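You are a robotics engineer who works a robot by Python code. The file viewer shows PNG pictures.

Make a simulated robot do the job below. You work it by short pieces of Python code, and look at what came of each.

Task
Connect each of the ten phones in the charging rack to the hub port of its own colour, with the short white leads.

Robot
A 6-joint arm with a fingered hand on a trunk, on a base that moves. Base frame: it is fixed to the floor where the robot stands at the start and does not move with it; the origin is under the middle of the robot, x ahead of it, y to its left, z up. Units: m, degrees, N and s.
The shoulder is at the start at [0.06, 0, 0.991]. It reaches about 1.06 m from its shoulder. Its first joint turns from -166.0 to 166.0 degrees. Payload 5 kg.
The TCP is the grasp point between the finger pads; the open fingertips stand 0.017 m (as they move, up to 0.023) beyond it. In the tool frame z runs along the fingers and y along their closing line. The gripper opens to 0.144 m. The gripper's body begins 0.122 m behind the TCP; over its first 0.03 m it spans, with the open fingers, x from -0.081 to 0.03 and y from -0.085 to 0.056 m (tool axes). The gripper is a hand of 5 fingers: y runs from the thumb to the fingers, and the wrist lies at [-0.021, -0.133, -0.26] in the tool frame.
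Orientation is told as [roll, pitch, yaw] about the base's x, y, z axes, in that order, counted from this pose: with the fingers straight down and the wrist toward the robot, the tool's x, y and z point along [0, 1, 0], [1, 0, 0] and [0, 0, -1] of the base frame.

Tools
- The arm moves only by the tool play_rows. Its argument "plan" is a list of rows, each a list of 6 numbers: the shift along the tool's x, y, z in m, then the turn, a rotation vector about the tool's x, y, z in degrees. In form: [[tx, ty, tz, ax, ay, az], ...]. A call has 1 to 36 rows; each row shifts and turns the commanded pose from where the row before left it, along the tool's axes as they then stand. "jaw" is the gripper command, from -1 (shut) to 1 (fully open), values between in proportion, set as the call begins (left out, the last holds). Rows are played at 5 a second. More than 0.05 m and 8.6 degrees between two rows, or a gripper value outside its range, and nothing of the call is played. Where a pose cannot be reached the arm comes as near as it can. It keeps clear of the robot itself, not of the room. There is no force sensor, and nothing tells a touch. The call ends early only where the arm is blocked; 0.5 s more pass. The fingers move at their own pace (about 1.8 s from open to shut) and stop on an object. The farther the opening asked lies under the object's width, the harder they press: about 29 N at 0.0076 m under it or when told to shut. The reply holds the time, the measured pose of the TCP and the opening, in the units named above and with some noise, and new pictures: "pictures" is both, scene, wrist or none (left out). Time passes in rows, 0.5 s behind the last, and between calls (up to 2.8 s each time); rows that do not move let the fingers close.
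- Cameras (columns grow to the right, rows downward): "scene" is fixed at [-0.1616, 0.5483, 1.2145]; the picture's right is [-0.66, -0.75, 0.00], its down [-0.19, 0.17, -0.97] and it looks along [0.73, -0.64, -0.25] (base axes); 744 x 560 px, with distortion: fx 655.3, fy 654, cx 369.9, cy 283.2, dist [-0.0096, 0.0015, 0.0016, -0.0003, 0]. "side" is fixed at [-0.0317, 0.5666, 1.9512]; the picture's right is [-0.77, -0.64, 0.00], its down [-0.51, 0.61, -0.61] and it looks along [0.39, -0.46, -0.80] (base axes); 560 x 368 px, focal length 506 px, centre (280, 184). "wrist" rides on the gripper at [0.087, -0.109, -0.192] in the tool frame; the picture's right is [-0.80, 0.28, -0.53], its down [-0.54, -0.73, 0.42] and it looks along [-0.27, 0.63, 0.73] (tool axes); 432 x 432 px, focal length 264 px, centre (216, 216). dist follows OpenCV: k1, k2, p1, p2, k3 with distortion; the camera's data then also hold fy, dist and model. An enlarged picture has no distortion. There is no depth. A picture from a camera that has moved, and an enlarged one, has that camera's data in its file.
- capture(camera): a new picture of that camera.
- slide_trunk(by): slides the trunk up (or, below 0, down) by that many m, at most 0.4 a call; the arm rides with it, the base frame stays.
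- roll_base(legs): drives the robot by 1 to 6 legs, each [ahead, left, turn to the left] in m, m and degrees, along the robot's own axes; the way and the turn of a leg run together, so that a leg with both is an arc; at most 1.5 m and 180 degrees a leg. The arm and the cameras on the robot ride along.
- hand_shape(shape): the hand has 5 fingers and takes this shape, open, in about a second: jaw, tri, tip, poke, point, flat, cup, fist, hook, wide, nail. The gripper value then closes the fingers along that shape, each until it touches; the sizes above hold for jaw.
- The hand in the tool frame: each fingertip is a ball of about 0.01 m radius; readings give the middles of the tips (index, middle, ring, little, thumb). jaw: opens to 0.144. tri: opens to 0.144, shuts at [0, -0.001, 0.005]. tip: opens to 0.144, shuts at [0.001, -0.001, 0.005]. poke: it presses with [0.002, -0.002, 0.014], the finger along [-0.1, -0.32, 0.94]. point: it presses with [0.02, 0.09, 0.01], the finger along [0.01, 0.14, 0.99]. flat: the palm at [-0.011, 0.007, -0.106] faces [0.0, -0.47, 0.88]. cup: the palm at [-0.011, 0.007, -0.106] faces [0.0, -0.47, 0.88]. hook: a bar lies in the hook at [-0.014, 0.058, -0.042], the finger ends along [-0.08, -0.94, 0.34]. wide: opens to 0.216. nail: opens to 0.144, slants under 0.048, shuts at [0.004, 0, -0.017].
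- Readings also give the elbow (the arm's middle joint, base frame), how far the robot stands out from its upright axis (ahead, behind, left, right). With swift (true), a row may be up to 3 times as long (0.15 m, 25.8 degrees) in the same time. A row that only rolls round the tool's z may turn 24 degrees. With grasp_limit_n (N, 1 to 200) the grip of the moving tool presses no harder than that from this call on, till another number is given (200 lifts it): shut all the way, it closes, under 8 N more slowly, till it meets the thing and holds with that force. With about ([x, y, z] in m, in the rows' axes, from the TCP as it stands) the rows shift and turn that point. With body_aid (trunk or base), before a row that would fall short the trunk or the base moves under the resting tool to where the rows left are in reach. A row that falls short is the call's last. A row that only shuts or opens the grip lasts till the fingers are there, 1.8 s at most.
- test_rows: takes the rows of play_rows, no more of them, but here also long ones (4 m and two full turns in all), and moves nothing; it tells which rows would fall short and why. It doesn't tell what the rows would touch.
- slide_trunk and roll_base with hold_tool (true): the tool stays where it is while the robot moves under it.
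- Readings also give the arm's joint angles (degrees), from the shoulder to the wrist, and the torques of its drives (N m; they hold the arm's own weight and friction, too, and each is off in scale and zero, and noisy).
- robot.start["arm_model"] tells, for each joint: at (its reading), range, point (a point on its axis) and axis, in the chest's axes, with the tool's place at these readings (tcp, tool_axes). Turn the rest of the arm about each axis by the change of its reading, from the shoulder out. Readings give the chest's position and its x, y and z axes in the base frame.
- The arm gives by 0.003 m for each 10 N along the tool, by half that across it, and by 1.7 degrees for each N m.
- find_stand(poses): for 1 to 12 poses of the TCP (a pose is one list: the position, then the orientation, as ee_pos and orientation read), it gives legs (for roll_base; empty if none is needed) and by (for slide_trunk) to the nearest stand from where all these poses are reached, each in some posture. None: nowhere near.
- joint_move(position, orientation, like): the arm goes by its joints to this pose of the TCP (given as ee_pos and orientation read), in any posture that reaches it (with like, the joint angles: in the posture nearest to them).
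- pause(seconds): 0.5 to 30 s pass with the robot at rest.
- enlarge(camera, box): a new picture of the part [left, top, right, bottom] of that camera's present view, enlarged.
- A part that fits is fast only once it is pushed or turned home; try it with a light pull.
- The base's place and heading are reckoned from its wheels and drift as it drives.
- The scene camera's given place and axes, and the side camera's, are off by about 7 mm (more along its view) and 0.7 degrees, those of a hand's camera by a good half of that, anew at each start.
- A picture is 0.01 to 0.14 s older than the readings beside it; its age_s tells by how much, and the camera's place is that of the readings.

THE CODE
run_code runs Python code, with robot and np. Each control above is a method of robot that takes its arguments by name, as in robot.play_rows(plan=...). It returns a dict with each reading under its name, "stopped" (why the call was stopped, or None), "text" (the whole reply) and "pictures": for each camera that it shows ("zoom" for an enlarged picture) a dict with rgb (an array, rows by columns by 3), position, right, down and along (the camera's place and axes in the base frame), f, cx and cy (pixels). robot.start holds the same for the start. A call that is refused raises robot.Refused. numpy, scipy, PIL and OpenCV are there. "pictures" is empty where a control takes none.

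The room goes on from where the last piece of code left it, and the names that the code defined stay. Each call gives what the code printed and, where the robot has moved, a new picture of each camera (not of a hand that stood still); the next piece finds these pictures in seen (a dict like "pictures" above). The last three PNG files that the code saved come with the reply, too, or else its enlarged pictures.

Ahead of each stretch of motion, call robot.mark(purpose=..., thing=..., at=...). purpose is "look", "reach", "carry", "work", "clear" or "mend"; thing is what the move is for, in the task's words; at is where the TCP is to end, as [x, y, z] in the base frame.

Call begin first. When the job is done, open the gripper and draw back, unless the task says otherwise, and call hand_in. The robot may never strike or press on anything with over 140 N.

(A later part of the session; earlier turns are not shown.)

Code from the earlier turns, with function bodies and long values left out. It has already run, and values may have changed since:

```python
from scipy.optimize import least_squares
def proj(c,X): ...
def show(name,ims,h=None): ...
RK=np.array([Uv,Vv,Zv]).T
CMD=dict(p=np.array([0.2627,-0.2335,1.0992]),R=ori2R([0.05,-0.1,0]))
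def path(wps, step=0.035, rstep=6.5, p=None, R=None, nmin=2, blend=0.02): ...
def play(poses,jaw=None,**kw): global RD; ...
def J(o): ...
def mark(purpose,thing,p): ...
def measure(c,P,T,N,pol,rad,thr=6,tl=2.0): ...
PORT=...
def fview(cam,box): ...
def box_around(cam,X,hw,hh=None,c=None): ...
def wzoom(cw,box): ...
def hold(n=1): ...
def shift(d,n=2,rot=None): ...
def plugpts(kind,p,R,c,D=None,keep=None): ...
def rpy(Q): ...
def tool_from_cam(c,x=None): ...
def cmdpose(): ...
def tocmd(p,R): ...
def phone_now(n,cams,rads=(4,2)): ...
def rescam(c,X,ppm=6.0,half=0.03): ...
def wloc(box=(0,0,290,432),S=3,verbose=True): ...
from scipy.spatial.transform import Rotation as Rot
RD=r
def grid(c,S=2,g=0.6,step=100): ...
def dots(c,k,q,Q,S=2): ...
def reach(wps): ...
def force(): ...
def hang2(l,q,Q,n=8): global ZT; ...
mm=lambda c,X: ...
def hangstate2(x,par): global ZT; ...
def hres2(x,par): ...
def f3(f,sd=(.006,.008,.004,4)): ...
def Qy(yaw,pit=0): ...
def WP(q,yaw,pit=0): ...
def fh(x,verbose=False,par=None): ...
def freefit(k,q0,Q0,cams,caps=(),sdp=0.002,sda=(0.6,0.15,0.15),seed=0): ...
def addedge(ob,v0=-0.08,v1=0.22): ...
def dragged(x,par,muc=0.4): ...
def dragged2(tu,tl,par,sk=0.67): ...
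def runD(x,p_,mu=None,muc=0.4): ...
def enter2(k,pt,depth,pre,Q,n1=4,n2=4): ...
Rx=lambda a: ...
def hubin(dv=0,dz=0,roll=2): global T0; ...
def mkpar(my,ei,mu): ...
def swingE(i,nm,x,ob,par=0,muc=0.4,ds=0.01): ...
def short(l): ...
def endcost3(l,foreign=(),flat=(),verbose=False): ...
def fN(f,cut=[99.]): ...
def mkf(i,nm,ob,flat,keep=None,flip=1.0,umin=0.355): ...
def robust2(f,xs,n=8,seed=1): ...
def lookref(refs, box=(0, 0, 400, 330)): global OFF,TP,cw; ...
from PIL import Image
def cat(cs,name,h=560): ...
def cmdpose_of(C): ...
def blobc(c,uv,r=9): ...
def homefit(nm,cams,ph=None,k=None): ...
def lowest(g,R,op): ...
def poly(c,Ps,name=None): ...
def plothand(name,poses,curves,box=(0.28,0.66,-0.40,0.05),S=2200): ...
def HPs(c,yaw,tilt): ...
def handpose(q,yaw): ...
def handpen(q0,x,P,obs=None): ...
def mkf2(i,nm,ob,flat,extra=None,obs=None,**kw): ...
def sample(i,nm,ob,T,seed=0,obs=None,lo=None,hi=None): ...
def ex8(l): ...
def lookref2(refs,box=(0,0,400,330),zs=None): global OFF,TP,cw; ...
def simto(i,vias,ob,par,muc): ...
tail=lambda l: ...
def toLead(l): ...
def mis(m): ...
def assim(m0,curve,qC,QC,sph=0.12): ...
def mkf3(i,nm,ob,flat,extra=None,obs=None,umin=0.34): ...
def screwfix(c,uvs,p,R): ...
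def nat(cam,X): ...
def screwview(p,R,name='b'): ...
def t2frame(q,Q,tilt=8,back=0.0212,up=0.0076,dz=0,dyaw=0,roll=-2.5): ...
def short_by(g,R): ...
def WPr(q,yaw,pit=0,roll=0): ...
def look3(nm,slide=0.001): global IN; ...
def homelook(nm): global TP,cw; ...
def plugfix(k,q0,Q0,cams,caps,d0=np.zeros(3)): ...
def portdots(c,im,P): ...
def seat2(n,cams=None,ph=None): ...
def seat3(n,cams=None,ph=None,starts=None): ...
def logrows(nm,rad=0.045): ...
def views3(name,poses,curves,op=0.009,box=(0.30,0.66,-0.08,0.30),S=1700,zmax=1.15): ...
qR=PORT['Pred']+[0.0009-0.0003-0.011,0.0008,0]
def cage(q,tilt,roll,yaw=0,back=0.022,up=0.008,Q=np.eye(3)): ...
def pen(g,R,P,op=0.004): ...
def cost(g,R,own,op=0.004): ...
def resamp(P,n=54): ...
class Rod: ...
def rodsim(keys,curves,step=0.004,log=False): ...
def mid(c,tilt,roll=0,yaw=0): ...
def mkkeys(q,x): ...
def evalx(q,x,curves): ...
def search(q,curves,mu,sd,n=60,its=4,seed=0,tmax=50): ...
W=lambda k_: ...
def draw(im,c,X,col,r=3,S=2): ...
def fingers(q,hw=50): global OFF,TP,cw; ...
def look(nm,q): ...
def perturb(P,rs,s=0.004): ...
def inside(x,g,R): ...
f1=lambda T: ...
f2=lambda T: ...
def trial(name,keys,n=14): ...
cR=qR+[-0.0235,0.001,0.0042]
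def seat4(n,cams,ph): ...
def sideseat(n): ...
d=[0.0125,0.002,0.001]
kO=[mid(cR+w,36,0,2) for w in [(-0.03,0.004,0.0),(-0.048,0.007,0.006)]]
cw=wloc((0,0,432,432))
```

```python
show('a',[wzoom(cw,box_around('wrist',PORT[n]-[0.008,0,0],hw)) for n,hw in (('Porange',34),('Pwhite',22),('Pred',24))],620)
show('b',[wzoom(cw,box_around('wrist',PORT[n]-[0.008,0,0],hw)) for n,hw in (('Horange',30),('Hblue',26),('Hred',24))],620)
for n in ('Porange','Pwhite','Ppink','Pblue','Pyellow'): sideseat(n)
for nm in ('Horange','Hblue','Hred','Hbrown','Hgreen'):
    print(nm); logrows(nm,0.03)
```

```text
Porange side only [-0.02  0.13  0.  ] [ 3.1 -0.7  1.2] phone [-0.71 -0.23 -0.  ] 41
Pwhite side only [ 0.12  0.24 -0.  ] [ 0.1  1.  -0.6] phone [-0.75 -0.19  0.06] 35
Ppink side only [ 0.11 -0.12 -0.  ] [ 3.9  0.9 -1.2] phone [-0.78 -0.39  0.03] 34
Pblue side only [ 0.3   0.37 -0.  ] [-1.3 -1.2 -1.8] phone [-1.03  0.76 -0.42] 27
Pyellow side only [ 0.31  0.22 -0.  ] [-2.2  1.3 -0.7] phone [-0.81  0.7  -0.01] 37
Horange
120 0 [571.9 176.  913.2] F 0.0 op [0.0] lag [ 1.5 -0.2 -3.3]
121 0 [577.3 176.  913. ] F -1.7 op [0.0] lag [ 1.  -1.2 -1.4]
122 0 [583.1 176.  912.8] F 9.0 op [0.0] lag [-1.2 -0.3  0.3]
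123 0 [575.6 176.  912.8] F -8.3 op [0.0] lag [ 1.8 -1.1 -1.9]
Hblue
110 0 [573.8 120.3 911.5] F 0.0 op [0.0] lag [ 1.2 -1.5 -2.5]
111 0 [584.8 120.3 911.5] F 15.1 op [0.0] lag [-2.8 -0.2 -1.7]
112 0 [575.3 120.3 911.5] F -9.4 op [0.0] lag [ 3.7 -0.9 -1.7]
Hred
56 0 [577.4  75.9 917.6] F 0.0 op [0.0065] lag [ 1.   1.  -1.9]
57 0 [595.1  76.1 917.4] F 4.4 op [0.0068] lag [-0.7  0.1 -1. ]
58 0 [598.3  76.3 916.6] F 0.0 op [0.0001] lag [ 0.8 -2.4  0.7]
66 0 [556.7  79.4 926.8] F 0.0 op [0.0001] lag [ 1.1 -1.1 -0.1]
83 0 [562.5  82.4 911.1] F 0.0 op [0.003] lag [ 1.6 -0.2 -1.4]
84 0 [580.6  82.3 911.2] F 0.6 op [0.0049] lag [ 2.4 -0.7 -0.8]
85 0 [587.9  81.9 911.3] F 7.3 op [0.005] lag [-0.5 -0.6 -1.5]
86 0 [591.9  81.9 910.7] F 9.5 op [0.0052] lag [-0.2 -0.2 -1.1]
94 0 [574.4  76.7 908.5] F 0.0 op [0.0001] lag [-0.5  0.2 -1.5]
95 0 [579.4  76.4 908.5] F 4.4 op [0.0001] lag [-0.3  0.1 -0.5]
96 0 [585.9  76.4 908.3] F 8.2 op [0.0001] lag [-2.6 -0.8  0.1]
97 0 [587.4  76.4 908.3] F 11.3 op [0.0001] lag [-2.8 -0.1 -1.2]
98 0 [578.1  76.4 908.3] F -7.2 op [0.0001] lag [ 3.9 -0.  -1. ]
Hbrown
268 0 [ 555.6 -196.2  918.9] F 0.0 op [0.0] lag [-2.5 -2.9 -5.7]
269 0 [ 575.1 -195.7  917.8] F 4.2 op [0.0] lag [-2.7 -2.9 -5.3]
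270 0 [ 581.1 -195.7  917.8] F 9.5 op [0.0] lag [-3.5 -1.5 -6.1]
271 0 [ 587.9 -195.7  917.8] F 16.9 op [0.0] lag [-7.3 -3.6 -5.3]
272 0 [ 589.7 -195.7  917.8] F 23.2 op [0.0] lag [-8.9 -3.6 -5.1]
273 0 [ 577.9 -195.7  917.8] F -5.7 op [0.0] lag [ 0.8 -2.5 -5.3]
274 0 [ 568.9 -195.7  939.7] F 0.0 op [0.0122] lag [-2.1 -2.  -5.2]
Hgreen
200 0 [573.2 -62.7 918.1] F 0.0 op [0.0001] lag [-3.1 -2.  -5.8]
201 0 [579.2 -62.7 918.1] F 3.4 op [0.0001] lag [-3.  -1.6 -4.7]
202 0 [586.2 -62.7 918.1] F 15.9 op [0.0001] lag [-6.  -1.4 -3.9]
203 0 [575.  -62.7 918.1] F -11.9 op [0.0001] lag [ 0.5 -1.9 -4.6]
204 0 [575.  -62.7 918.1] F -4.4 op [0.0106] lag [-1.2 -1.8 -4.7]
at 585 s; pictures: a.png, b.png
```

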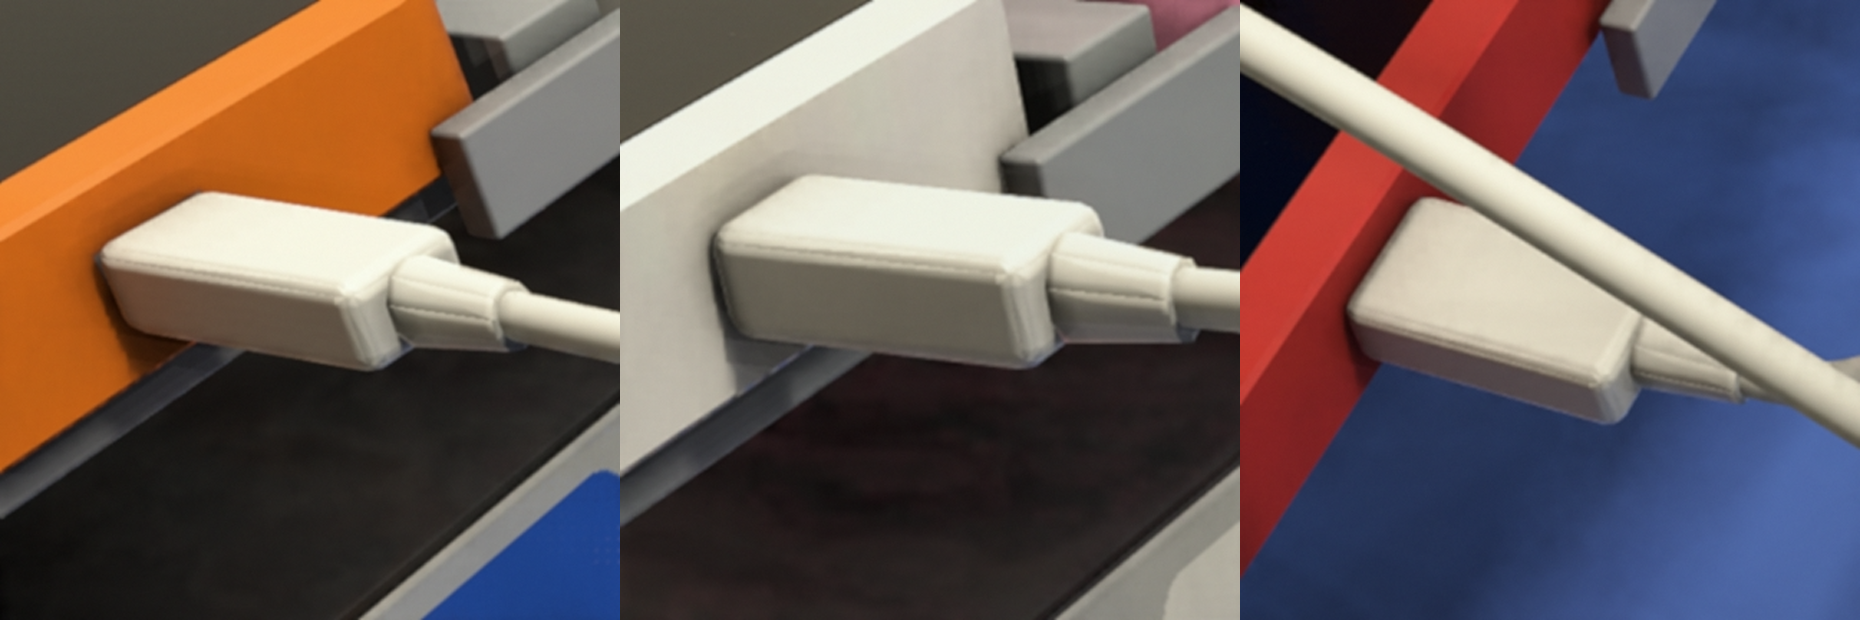

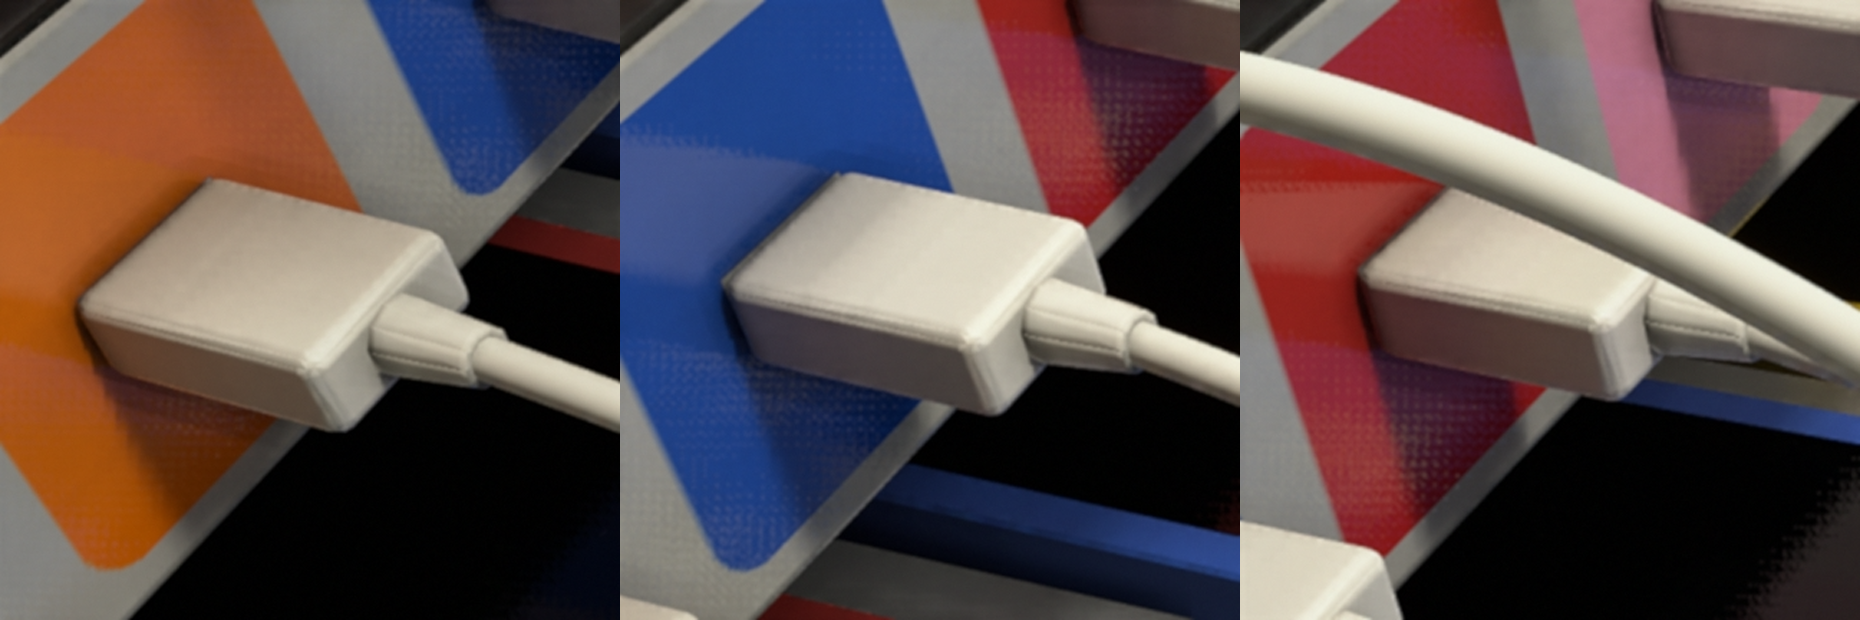

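```python
w1=[W(mid(cR+w,36,0,2)) for w in [(-0.07,0.010,0.022),(-0.112,0.010,0.06)]]
w2=[HPs((0.37,0.13,1.01),0,30),HPs((0.34,0.08,1.12),0,18)]
ok=reach(w1+w2); print(ok); assert ok=='ok'
mark('clear','white lead\'s plug in the red phone (hand clear of the rack)',tocmd(*w2[-1])[0])
play(path([tocmd(*w) for w in w1],step=0.022,blend=0.012))
cw=wloc((0,0,432,432)); show('a',[cw,fview('side',box_around('side',qR-[0.06,0.02,0],60))],760); print('F',force())
```

```text
ok
t 585.9 stop None cmd [437.1 165.5 918.6] open 0.0435 tips [  1.8  33.5 -14.9   1.9 -33.9 -16.6] tq [1.22, -17.82, 0.12, -17.3, -2.88, -0.29, 0.0] chz 0.8704
loc inliers 237 d [-0.4  0.5  2.3]
F 0.4
at 586 s; pictures: scene, wrist, side, a.png
```

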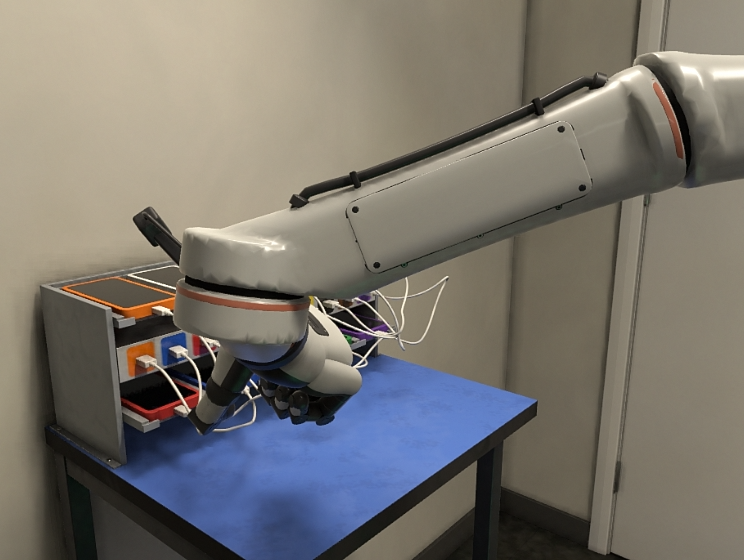

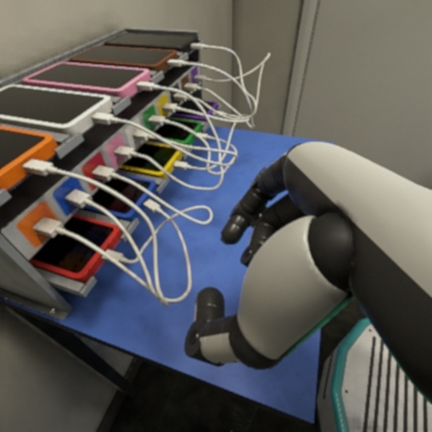

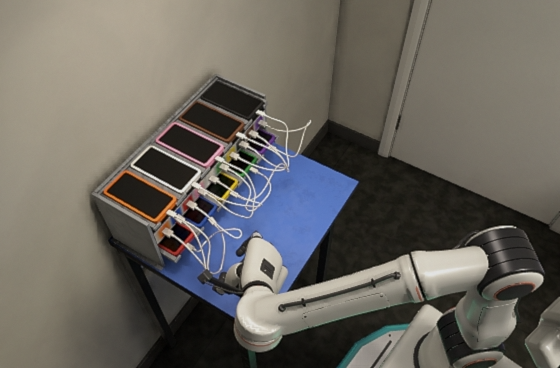

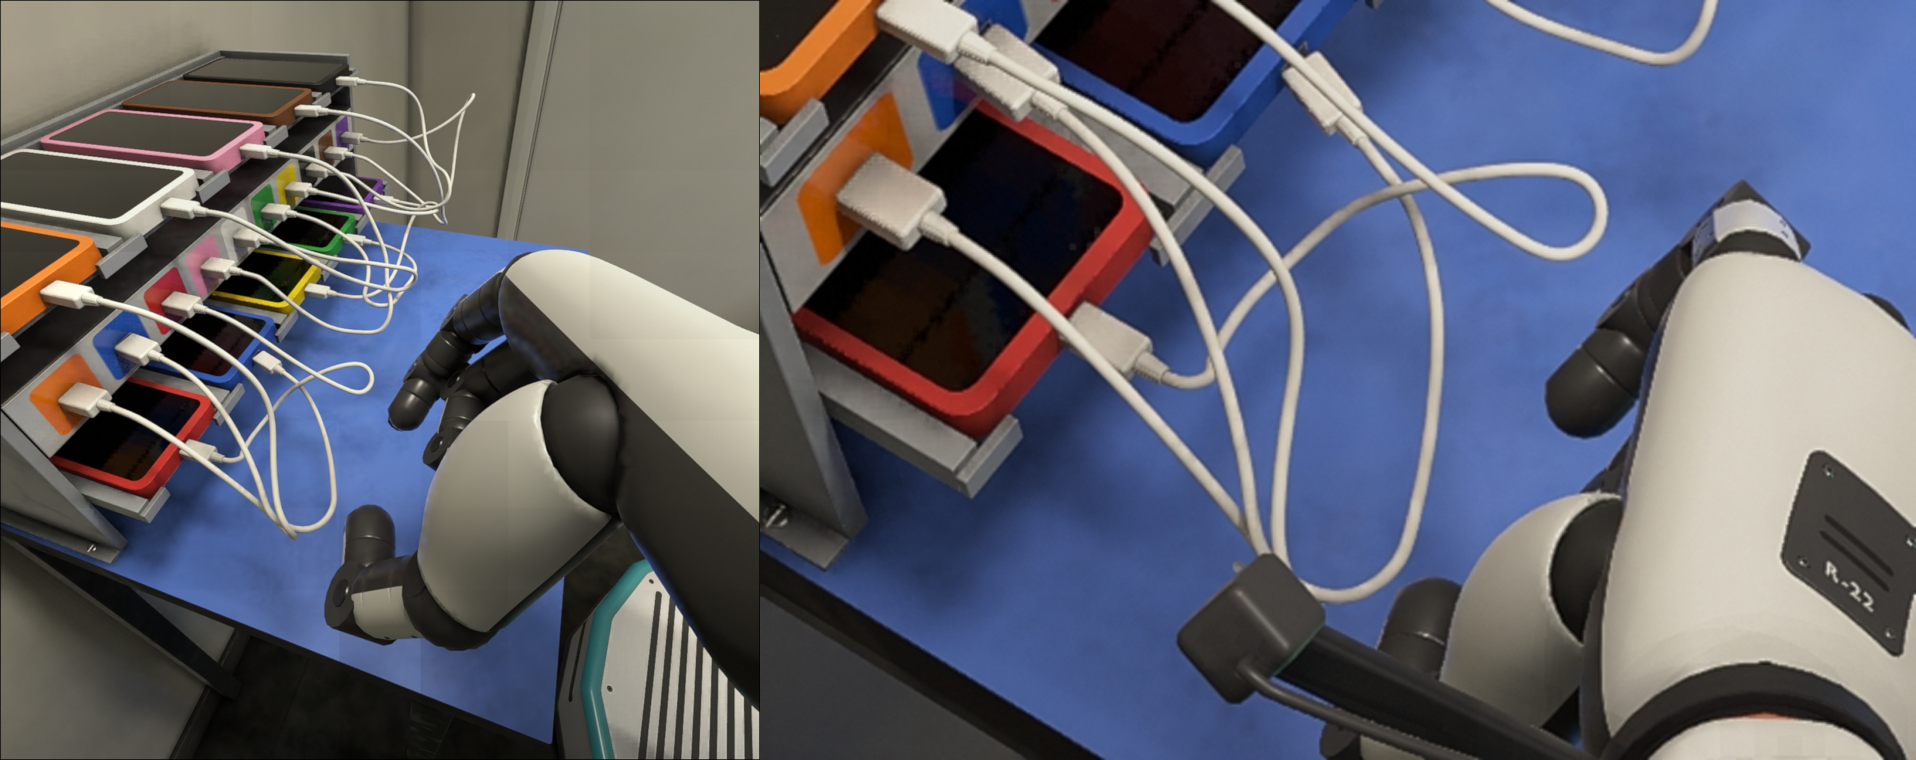

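```python
n='Pblue'
show('a',[wzoom(cw,box_around('wrist',PORT[n]-[0.012,0,0],22)),fview('side',box_around('side',PORT[n]-[0.012,0,0],14))],700)
show('b',[wzoom(cw,box_around('wrist',PORT[n]-[0.008,0,0],hw)) for n,hw in (('Porange',28),('Pred',22),('Pyellow',18))],620)
show('c',[wzoom(cw,box_around('wrist',PORT[n]-[0.008,0,0],hw)) for n,hw in (('Horange',26),('Hblue',24),('Hred',22))],620)
sideseat('Pred'); sideseat('Porange')
```

```text
Pred side only [0.48 0.25 0.  ] [-0.   0.1 -0. ] phone [0.82 0.56 0.01] 32
Porange side only [-0.01  0.12  0.  ] [ 3.  -0.5  1.2] phone [-0.71 -0.23 -0.  ] 40
at 586 s; pictures: a.png, b.png, c.png
```

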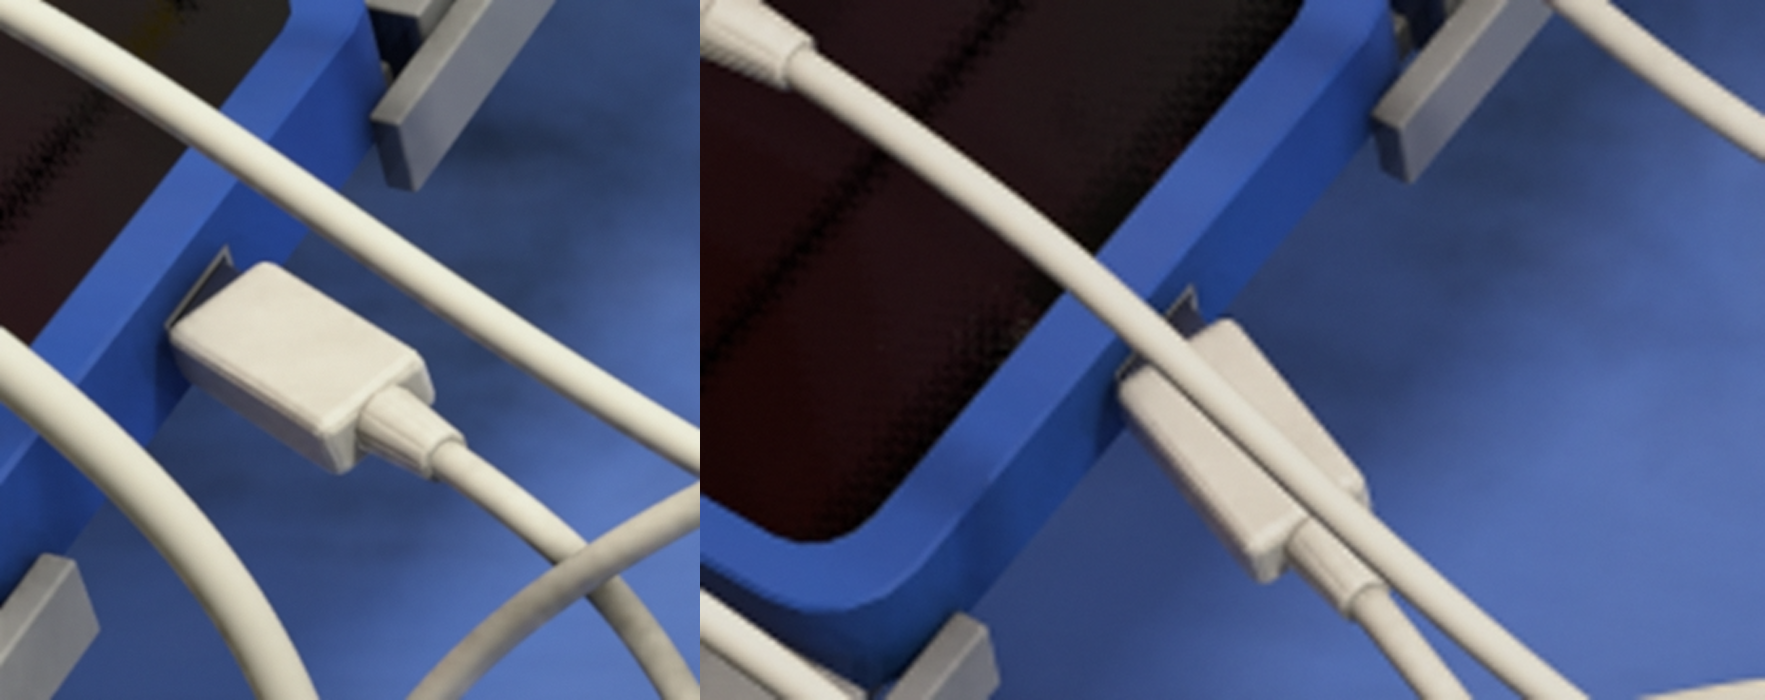

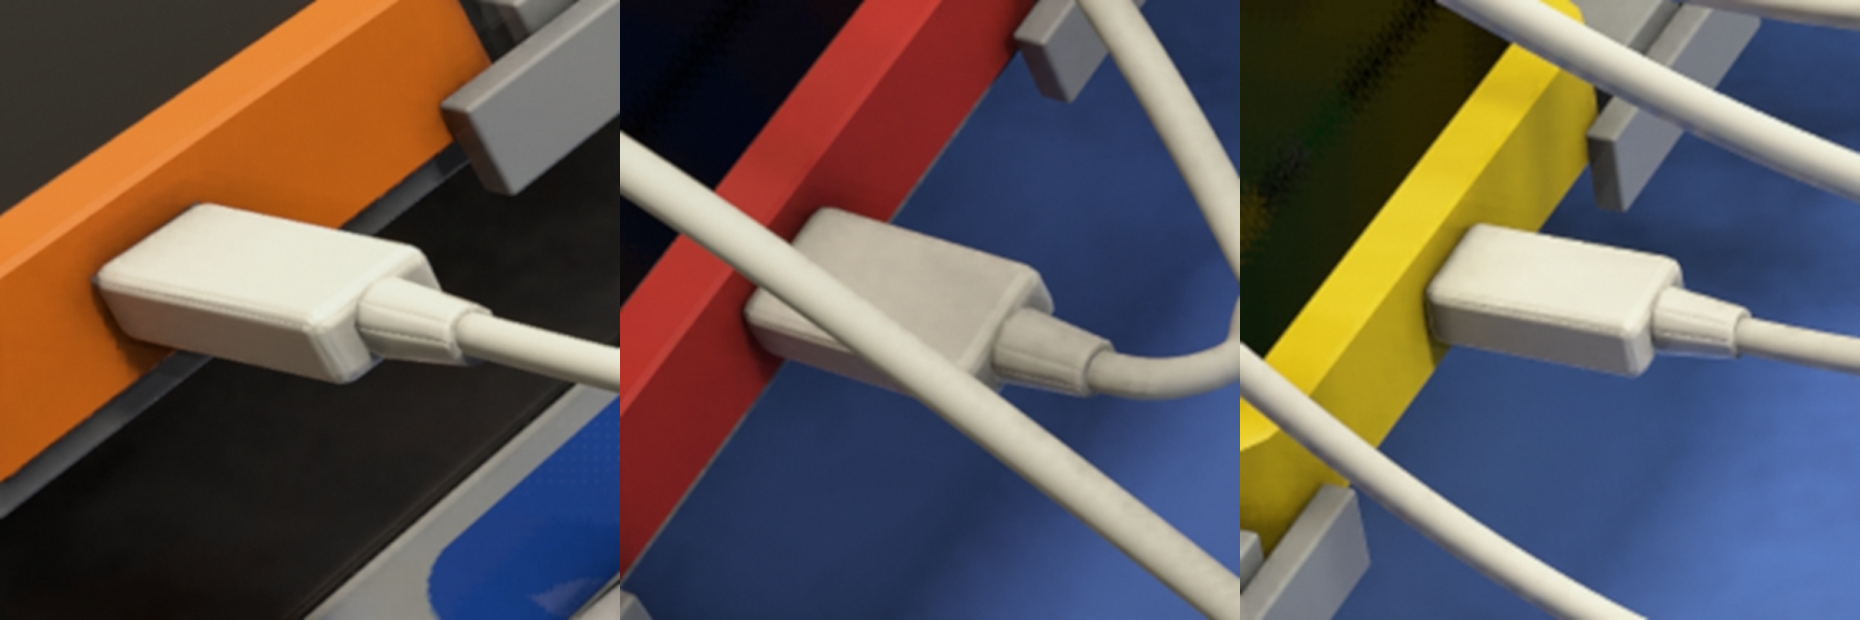

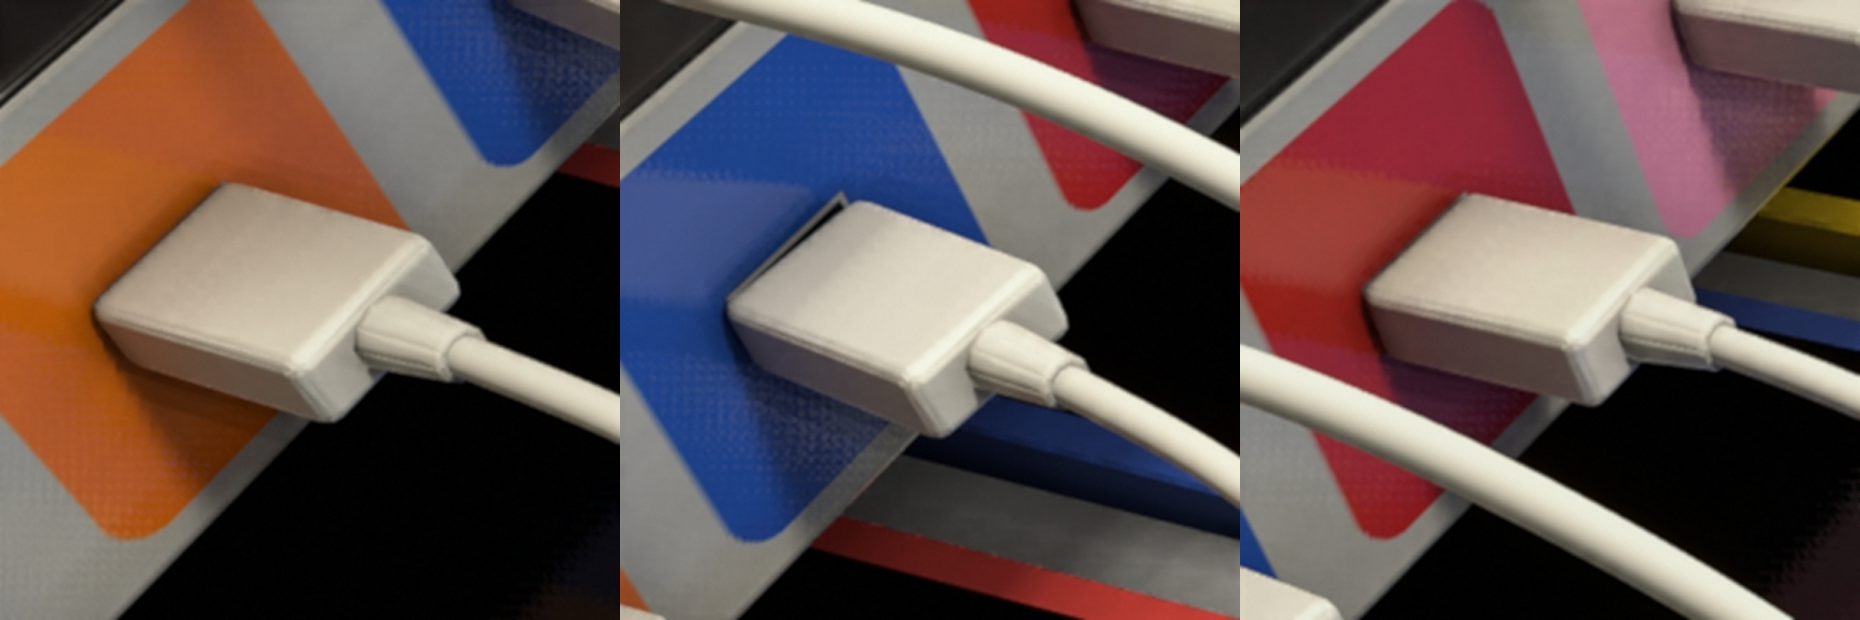

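```python
TP=tool_from_cam(cw); print(np.round((TP[0]-cmdpose()[0])*1e3,2))
def fitplug(n,cams,ph,starts,prior=(0.003,0.0008,0.0005,0.08,0.2,0.4)):
    k='C' if n[0]=='P' else 'A'; q0=PORT[n]-[0.0113,0,0]; cs=[]
    for c in cams:
        r=rescam(c,q0,8.0); m=r['raw'].min(2).astype(np.float32); r['rgb']=np.repeat(m[...,None],3,2); cs.append(r)
    P0=PORT[n]+np.r_[ph[:2],0]
    un=lambda x:(P0+x[:3]-Rot.from_rotvec(x[3:]).as_matrix()[:,0]*0.011,Rot.from_rotvec(x[3:]).as_matrix()); res=[]
    for x in starts:
        x=np.array(x,float)
        for rad in (10,6,3,2):
            ms=[]
            for c in cs:
                P,T,N,part,keep=plugpts(k,*un(x),c); m,nn,ok=measure(c,P,T,N,-np.ones(len(P)),rad,thr=8,tl=2.0); ok&=part!=1; ms.append((keep,m,nn,ok))
            f=lambda x:np.concatenate([np.sum((proj(c,plugpts(k,*un(x),c,keep=keep)[0])-m)*nn,1)[ok] for c,(keep,m,nn,ok) in zip(cs,ms)]+[x/np.array(prior)*.5])
            x=least_squares(f,x,loss='cauchy',f_scale=.8,x_scale=[1e-3]*3+[.05]*3).x
        r=f(x)[:-6]; res.append((np.exp(-r**2/2/0.6**2).sum(),x))
    sc,x=max(res,key=lambda t:t[0]); q,Q=un(x); print(n,'front - port',np.round(x[:3]*1e3,2),rpy(Q),'q',np.round(q*1e3,1),round(sc))
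    return q,Q,[dots(c,k,q,Q) for c in cams]
phB=phone_now('Pblue',[fview('side',box_around('side',PORT['Pblue']+[0.02,0,0],40))]); print(phB)
c0=PORT['Pblue']-[0.012,0,0]
qP,QP,ims=fitplug('Pblue',[wzoom(cw,box_around('wrist',c0,22)),fview('side',box_around('side',c0,16))],phB,[[-0.002,v,0,0,p,y] for v in (0,0.001) for p in (-0.1,0) for y in (-0.2,-0.3,-0.4)]); show('a',ims,700)
c0=PORT['Hblue']-[0.012,0,0]
qH,QH,ims=fitplug('Hblue',[wzoom(cw,box_around('wrist',c0,26)),fview('scene',box_around('scene',c0,26))],np.zeros(3),[[-0.001,v,0,0,p,y] for v in (0,0.001) for p in (-0.1,0) for y in (-0.05,-0.15)]); show('b',ims,700)
cS=fview('scene',[130,290,330,440]); cD=fview('side',[140,170,270,280]); cW=wzoom(cw,[0,130,220,350])
show('c',[grid(cW,2,0.9),grid(cD,2,0.9)],736)
```

```text
[-4.1  -2.35 -4.35]
[-0.001   0.0008 -0.0074]
Pblue front - port [-3.15  1.48  1.26] [ -3.2   3.6 -21.8] q [559.6  64.7 867.8] 59
Hblue front - port [-0.44  0.25 -0.36] [-0.3 -1.7 -6.5] q [604.5 126.9 924.3] 85
at 586 s; pictures: a.png, b.png, c.png
```

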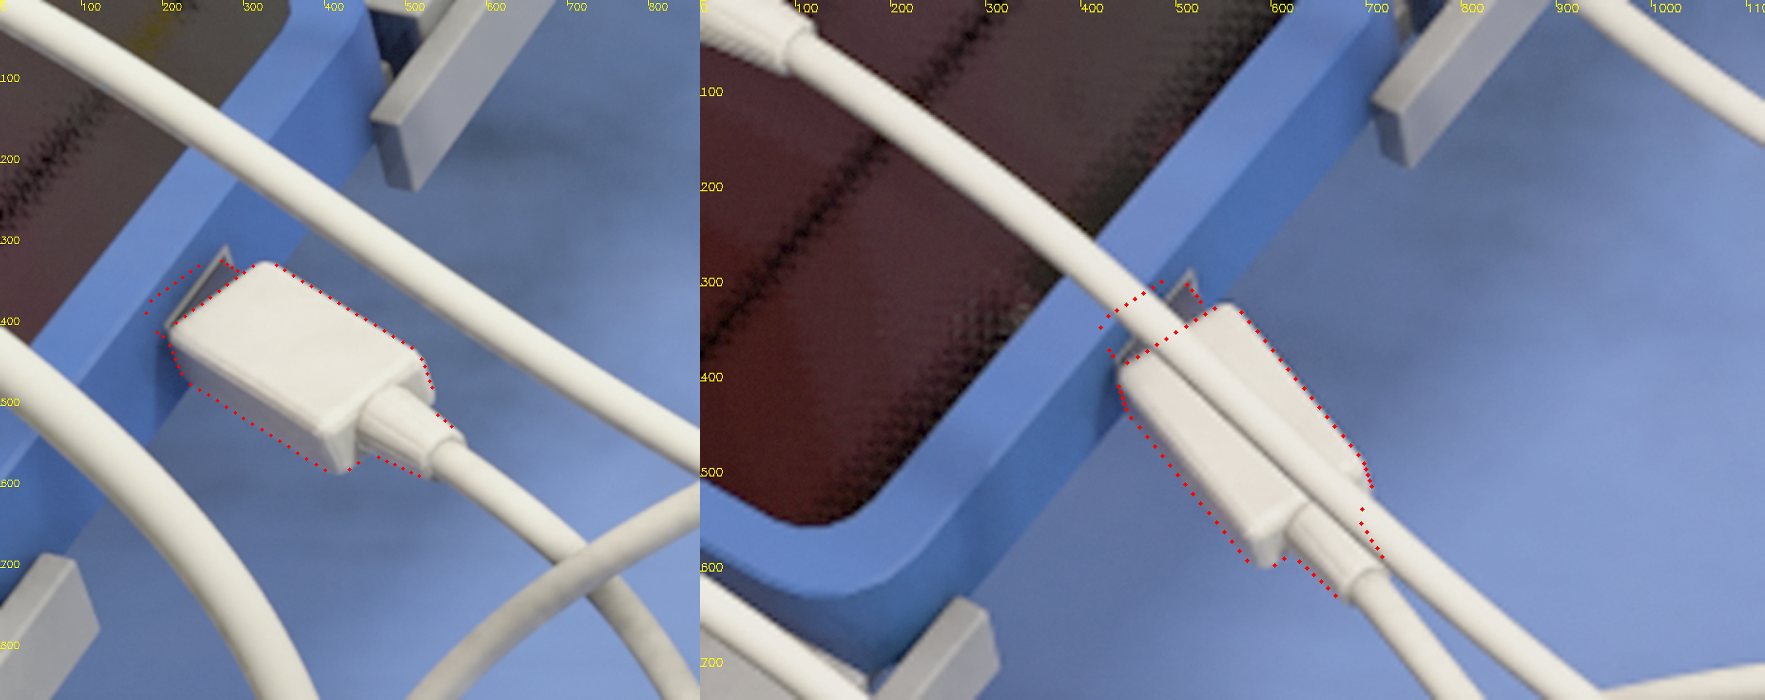

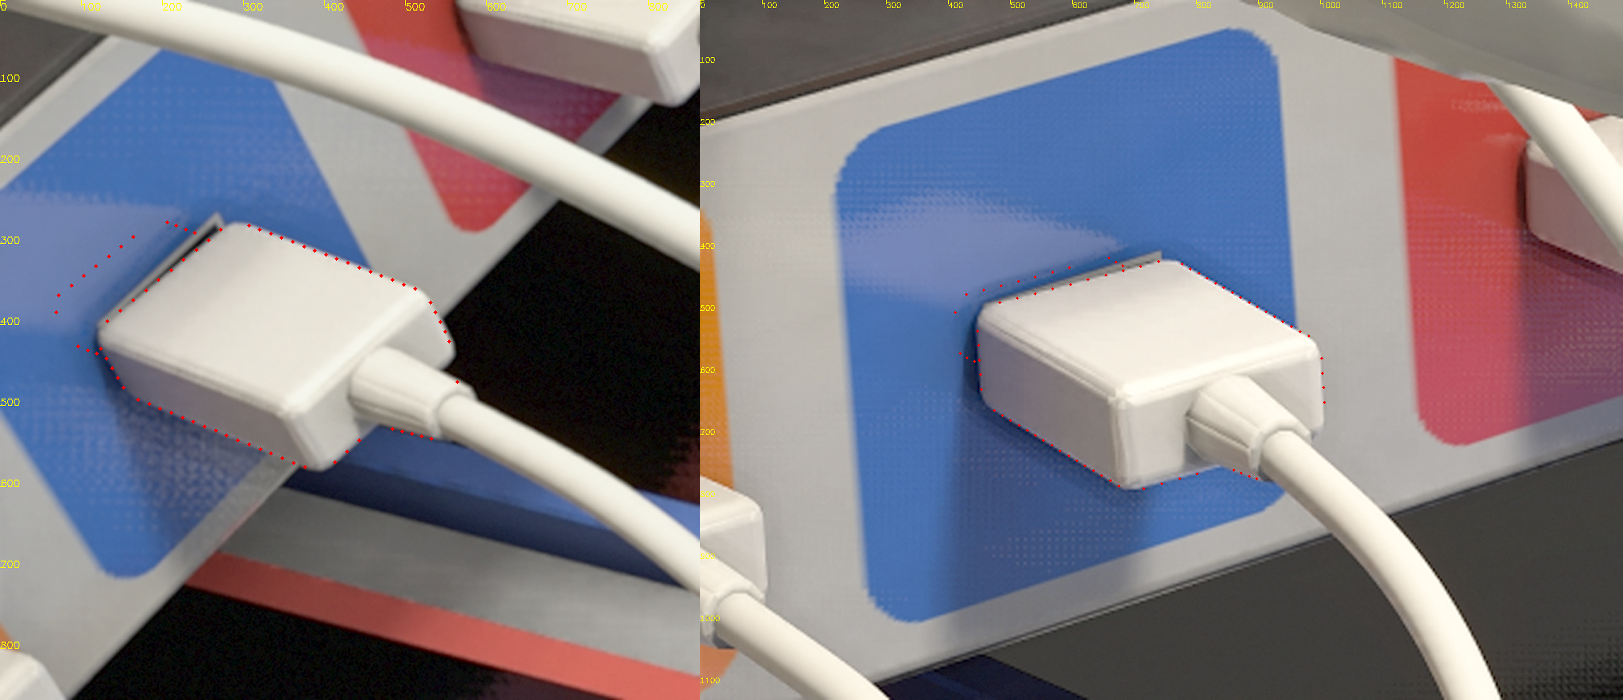

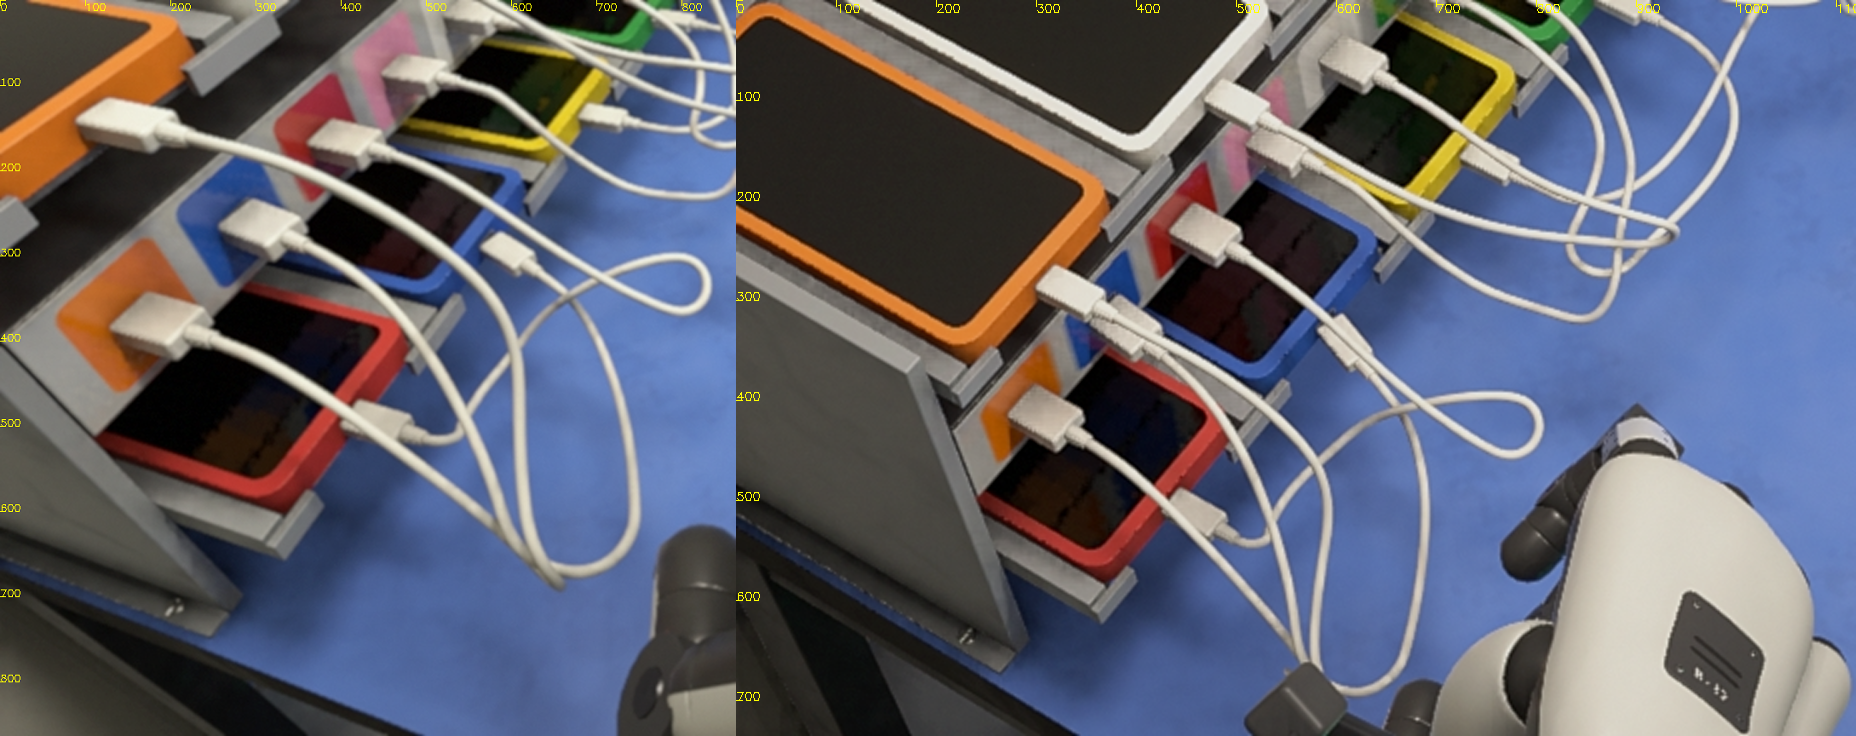

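```python
cw_old=dict(cw); cW_old=cW; zP_old=wzoom(cw,box_around('wrist',PORT['Pblue']-[0.012,0,0],22))
OFF=np.array([-0.004,-0.002,-0.0045])
wps=[W(mid((0.425,0.085,0.972),44,0,-8))]; ok=reach(wps); print(ok); assert ok=='ok'
mark('mend','white lead\'s plug in the blue phone (skewed by a tug on its loop)',tocmd(*wps[-1])[0])
play(path([tocmd(*w) for w in wps],step=0.028),jaw=J(0.026))
cw=wloc((0,0,432,432)); TP=tool_from_cam(cw); print(np.round((TP[0]-cmdpose()[0])*1e3,2))
c0=PORT['Pblue']-[0.012,0,0]
qP,QP,ims=fitplug('Pblue',[fview('scene',box_around('scene',c0,26)),wzoom(cw,box_around('wrist',c0,22)),zP_old,fview('side',box_around('side',c0,16))],phB,[[-0.0025,v,0,0,p,y] for v in (0,0.001) for p in (-0.1,0,0.07) for y in (-0.3,-0.4)]); show('a',ims[:2],700)
cS=fview('scene',[130,290,330,440]); cD=fview('side',[140,170,270,280])
Image.fromarray(grid(cS,2,0.9)).save('b.png'); Image.fromarray(grid(cD,2,0.9)).save('c.png')
```

```text
ok
t 587.2 stop None cmd [437.8  84.6 961.7] open 0.0273 tips [  2.4  23.4 -15.9   3.6 -25.  -18.2] tq [0.43, -15.86, 0.31, -17.66, -3.11, -0.49, -0.12] chz 0.8704
loc inliers 199 d [0.4 0.1 1.5]
[-3.84 -2.77 -4.55]
Pblue front - port [-1.85  0.42 -0.23] [ -1.7   2.  -21.2] q [560.8  63.5 866. ] 94
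at 587 s; pictures: scene, wrist, side, a.png, b.png, c.png
```

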